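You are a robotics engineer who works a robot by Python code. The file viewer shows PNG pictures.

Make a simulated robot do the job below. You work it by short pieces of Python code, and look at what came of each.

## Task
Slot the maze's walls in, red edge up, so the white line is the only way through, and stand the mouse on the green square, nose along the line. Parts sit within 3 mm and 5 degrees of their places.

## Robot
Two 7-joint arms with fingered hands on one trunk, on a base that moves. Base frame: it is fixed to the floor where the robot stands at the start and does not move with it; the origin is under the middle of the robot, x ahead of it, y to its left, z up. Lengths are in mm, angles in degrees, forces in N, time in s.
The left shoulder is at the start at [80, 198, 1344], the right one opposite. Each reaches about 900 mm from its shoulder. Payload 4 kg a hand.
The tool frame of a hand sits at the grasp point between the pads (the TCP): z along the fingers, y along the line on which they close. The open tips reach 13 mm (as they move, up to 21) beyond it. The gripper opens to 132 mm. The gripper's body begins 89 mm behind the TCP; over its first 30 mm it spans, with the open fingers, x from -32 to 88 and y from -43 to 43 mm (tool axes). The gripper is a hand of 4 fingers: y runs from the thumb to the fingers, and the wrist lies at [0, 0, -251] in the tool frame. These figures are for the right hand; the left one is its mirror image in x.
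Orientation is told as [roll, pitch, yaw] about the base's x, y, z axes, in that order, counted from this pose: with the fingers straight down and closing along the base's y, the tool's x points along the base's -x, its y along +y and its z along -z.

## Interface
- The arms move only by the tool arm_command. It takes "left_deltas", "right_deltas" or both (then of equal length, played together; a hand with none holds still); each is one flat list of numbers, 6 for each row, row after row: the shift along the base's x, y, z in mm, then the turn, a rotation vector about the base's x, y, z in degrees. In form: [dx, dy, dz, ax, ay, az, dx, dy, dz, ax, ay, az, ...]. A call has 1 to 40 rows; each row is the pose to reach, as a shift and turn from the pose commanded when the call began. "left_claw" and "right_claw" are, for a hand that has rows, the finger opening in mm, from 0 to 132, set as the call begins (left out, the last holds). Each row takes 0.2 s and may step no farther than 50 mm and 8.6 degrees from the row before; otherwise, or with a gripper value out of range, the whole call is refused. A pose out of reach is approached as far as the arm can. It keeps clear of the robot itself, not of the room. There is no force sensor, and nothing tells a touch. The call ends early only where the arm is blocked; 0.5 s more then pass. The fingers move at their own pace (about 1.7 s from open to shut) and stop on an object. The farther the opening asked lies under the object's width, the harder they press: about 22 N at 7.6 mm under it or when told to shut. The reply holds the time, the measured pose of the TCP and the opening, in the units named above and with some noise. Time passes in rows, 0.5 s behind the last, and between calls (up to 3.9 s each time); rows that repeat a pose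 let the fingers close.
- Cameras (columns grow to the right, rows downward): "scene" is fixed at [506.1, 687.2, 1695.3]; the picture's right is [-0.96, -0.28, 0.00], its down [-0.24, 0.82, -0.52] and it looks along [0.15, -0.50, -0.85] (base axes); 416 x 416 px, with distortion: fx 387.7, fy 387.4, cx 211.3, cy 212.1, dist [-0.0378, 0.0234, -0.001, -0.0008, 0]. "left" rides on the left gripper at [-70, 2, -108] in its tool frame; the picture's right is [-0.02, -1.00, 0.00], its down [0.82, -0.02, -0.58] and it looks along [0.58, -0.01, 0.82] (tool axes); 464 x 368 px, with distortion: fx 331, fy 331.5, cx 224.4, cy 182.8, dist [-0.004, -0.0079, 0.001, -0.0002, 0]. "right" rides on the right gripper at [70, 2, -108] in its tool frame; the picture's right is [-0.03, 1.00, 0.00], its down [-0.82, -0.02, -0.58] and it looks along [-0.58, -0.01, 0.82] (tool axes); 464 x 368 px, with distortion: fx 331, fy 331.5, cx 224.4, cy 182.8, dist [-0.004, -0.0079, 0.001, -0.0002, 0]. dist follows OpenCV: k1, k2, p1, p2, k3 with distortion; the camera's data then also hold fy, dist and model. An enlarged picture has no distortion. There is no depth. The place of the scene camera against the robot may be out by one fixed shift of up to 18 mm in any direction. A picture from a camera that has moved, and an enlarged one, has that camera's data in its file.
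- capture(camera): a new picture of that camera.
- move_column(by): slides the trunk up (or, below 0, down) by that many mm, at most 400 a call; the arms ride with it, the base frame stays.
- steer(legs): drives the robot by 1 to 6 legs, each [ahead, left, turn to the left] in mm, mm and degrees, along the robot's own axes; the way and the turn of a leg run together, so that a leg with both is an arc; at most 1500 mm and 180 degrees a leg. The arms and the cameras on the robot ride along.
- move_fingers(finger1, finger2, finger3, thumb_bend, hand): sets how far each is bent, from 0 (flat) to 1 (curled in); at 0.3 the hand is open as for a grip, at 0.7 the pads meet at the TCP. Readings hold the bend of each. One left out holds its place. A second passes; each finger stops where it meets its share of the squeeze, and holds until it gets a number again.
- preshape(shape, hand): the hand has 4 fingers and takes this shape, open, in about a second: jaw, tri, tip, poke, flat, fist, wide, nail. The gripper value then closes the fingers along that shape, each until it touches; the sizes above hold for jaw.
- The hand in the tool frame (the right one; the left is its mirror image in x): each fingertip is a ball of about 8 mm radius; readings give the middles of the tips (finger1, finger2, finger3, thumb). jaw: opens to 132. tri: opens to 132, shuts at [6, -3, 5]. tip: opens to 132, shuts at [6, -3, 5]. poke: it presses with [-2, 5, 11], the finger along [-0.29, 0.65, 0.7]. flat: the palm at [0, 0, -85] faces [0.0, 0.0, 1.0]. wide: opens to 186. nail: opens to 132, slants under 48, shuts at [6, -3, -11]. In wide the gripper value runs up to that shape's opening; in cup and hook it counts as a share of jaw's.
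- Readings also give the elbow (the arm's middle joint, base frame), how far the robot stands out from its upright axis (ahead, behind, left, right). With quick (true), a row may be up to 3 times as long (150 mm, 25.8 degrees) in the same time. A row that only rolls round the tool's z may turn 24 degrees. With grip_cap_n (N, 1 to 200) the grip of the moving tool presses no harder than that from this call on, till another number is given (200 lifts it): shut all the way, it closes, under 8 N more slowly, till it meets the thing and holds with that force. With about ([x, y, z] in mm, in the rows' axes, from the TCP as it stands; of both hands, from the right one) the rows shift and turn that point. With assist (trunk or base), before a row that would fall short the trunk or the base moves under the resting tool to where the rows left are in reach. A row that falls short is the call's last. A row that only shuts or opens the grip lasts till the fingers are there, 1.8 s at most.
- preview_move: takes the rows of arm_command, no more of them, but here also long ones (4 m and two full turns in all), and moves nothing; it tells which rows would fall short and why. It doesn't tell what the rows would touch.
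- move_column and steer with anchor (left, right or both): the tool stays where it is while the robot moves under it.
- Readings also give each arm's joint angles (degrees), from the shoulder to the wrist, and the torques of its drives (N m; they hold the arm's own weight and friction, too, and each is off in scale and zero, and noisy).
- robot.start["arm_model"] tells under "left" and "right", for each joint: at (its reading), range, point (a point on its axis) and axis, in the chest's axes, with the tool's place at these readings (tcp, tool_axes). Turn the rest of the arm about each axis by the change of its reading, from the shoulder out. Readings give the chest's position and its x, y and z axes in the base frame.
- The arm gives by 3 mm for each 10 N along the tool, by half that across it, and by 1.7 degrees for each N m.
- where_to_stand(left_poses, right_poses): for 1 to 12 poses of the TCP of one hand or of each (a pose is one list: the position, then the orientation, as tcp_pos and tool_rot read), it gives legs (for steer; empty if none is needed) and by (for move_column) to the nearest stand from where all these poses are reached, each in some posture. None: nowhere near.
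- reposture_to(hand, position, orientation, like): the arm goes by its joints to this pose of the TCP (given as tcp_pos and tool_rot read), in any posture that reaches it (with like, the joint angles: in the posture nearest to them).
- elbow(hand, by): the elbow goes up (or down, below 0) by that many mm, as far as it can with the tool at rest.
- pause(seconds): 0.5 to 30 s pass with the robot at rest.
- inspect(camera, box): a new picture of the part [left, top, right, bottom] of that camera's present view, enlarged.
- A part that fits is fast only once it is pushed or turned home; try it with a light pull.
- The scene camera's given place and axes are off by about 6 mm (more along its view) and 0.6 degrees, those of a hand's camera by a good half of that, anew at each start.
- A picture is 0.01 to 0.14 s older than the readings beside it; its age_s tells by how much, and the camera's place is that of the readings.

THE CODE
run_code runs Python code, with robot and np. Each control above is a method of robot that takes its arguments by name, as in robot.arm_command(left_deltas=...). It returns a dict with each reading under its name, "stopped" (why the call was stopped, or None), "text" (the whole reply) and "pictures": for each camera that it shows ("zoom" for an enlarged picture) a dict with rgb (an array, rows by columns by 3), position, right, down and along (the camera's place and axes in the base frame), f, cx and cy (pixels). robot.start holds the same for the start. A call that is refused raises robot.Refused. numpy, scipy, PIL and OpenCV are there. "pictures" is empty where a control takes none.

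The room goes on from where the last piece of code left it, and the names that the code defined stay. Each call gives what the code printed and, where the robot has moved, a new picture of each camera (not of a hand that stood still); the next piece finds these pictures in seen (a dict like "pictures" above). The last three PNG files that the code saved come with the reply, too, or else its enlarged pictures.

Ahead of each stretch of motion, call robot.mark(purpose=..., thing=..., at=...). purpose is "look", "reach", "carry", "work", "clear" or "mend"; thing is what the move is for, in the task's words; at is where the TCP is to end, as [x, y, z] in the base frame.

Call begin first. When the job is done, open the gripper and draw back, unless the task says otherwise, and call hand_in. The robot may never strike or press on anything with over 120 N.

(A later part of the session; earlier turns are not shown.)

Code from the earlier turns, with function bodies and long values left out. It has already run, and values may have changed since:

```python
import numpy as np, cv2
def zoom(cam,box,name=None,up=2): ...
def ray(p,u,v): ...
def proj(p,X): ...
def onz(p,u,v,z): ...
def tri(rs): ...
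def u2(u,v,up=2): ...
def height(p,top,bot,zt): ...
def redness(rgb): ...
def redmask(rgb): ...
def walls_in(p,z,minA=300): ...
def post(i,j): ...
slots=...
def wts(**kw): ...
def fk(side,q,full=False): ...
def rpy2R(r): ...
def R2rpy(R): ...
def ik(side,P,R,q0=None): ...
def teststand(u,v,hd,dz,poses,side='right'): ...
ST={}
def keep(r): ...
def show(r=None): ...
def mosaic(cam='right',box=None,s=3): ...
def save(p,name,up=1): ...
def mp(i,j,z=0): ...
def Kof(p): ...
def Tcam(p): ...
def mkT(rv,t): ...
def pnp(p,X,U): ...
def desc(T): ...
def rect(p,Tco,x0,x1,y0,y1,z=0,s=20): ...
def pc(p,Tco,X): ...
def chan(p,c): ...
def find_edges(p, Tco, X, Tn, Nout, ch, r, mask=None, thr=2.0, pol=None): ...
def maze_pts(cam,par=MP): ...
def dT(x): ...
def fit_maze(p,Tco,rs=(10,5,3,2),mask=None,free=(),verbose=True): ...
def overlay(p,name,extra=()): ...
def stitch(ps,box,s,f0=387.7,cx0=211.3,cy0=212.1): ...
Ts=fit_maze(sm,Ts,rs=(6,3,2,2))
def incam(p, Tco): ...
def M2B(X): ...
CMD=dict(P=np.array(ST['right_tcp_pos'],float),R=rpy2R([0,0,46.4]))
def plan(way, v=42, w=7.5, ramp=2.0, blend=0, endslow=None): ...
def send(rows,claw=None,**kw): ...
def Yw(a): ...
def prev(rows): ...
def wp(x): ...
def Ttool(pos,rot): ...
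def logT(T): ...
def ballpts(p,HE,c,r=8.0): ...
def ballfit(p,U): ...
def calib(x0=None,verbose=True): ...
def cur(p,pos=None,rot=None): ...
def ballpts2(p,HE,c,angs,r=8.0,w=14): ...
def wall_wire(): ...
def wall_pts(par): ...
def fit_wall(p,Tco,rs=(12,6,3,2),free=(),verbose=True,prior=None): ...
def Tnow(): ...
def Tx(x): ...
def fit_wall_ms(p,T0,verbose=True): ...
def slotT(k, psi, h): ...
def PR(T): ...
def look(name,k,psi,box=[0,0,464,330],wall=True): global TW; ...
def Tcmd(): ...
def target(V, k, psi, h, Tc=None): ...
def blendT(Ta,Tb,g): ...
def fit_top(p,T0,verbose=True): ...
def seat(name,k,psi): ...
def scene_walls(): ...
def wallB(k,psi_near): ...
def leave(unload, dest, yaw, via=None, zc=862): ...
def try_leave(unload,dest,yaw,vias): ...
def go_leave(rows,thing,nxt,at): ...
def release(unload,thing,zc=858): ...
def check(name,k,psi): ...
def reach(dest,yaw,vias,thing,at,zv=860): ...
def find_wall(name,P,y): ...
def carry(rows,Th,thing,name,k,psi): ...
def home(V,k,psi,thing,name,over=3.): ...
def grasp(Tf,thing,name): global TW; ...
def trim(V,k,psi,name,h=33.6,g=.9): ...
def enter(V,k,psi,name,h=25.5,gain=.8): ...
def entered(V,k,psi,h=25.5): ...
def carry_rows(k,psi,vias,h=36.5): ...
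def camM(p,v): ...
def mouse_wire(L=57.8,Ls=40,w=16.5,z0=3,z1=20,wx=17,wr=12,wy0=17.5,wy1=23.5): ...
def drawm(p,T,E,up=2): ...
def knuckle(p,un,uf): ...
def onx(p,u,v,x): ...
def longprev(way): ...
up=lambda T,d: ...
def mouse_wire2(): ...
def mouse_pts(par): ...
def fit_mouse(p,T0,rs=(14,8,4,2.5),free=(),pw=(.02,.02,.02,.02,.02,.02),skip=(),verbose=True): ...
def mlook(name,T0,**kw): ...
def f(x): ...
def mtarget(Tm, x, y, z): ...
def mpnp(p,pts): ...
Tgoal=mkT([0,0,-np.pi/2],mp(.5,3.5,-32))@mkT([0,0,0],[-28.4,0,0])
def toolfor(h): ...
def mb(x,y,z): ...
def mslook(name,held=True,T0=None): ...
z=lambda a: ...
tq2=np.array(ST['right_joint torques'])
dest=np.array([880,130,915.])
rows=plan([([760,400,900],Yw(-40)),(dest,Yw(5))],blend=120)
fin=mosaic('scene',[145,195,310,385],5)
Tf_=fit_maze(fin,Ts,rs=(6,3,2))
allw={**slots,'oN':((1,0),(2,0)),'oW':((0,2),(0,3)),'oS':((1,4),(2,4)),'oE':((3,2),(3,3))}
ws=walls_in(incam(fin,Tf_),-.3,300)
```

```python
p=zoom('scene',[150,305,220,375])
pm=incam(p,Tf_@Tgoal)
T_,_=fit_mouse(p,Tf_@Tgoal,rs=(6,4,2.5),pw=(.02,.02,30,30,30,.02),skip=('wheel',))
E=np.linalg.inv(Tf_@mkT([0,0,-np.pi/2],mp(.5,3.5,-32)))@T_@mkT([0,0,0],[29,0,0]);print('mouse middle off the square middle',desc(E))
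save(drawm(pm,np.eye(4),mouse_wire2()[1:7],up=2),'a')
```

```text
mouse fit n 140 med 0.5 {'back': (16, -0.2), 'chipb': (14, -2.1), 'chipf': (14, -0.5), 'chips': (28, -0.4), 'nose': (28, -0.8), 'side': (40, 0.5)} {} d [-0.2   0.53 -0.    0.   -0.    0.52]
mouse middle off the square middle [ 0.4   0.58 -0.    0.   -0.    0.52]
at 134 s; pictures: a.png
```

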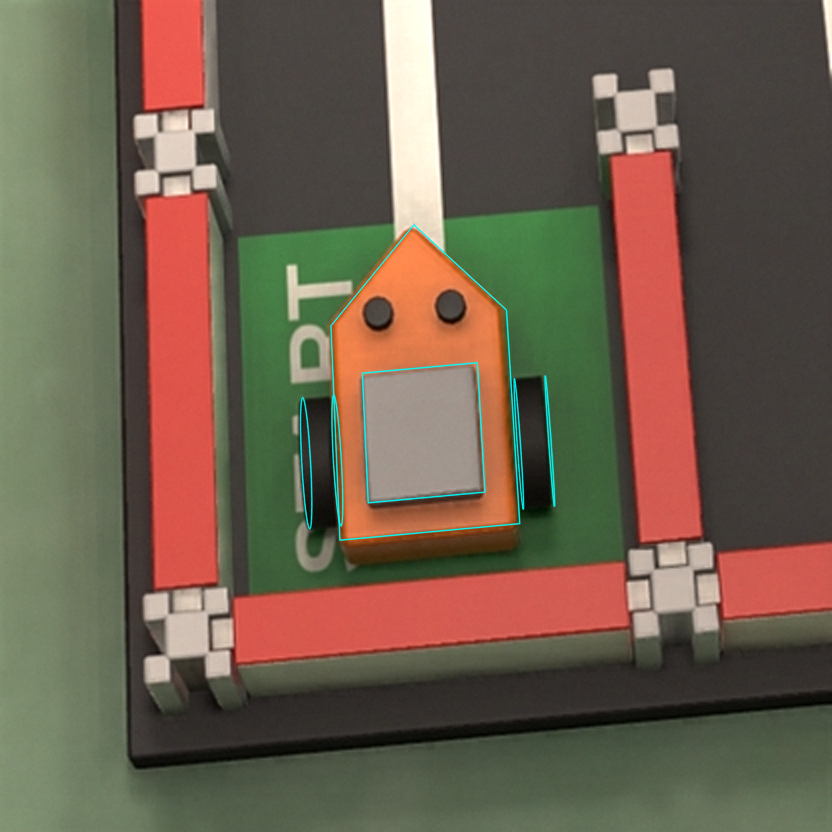

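Request:
hand_in()

```text
Handed in.
```

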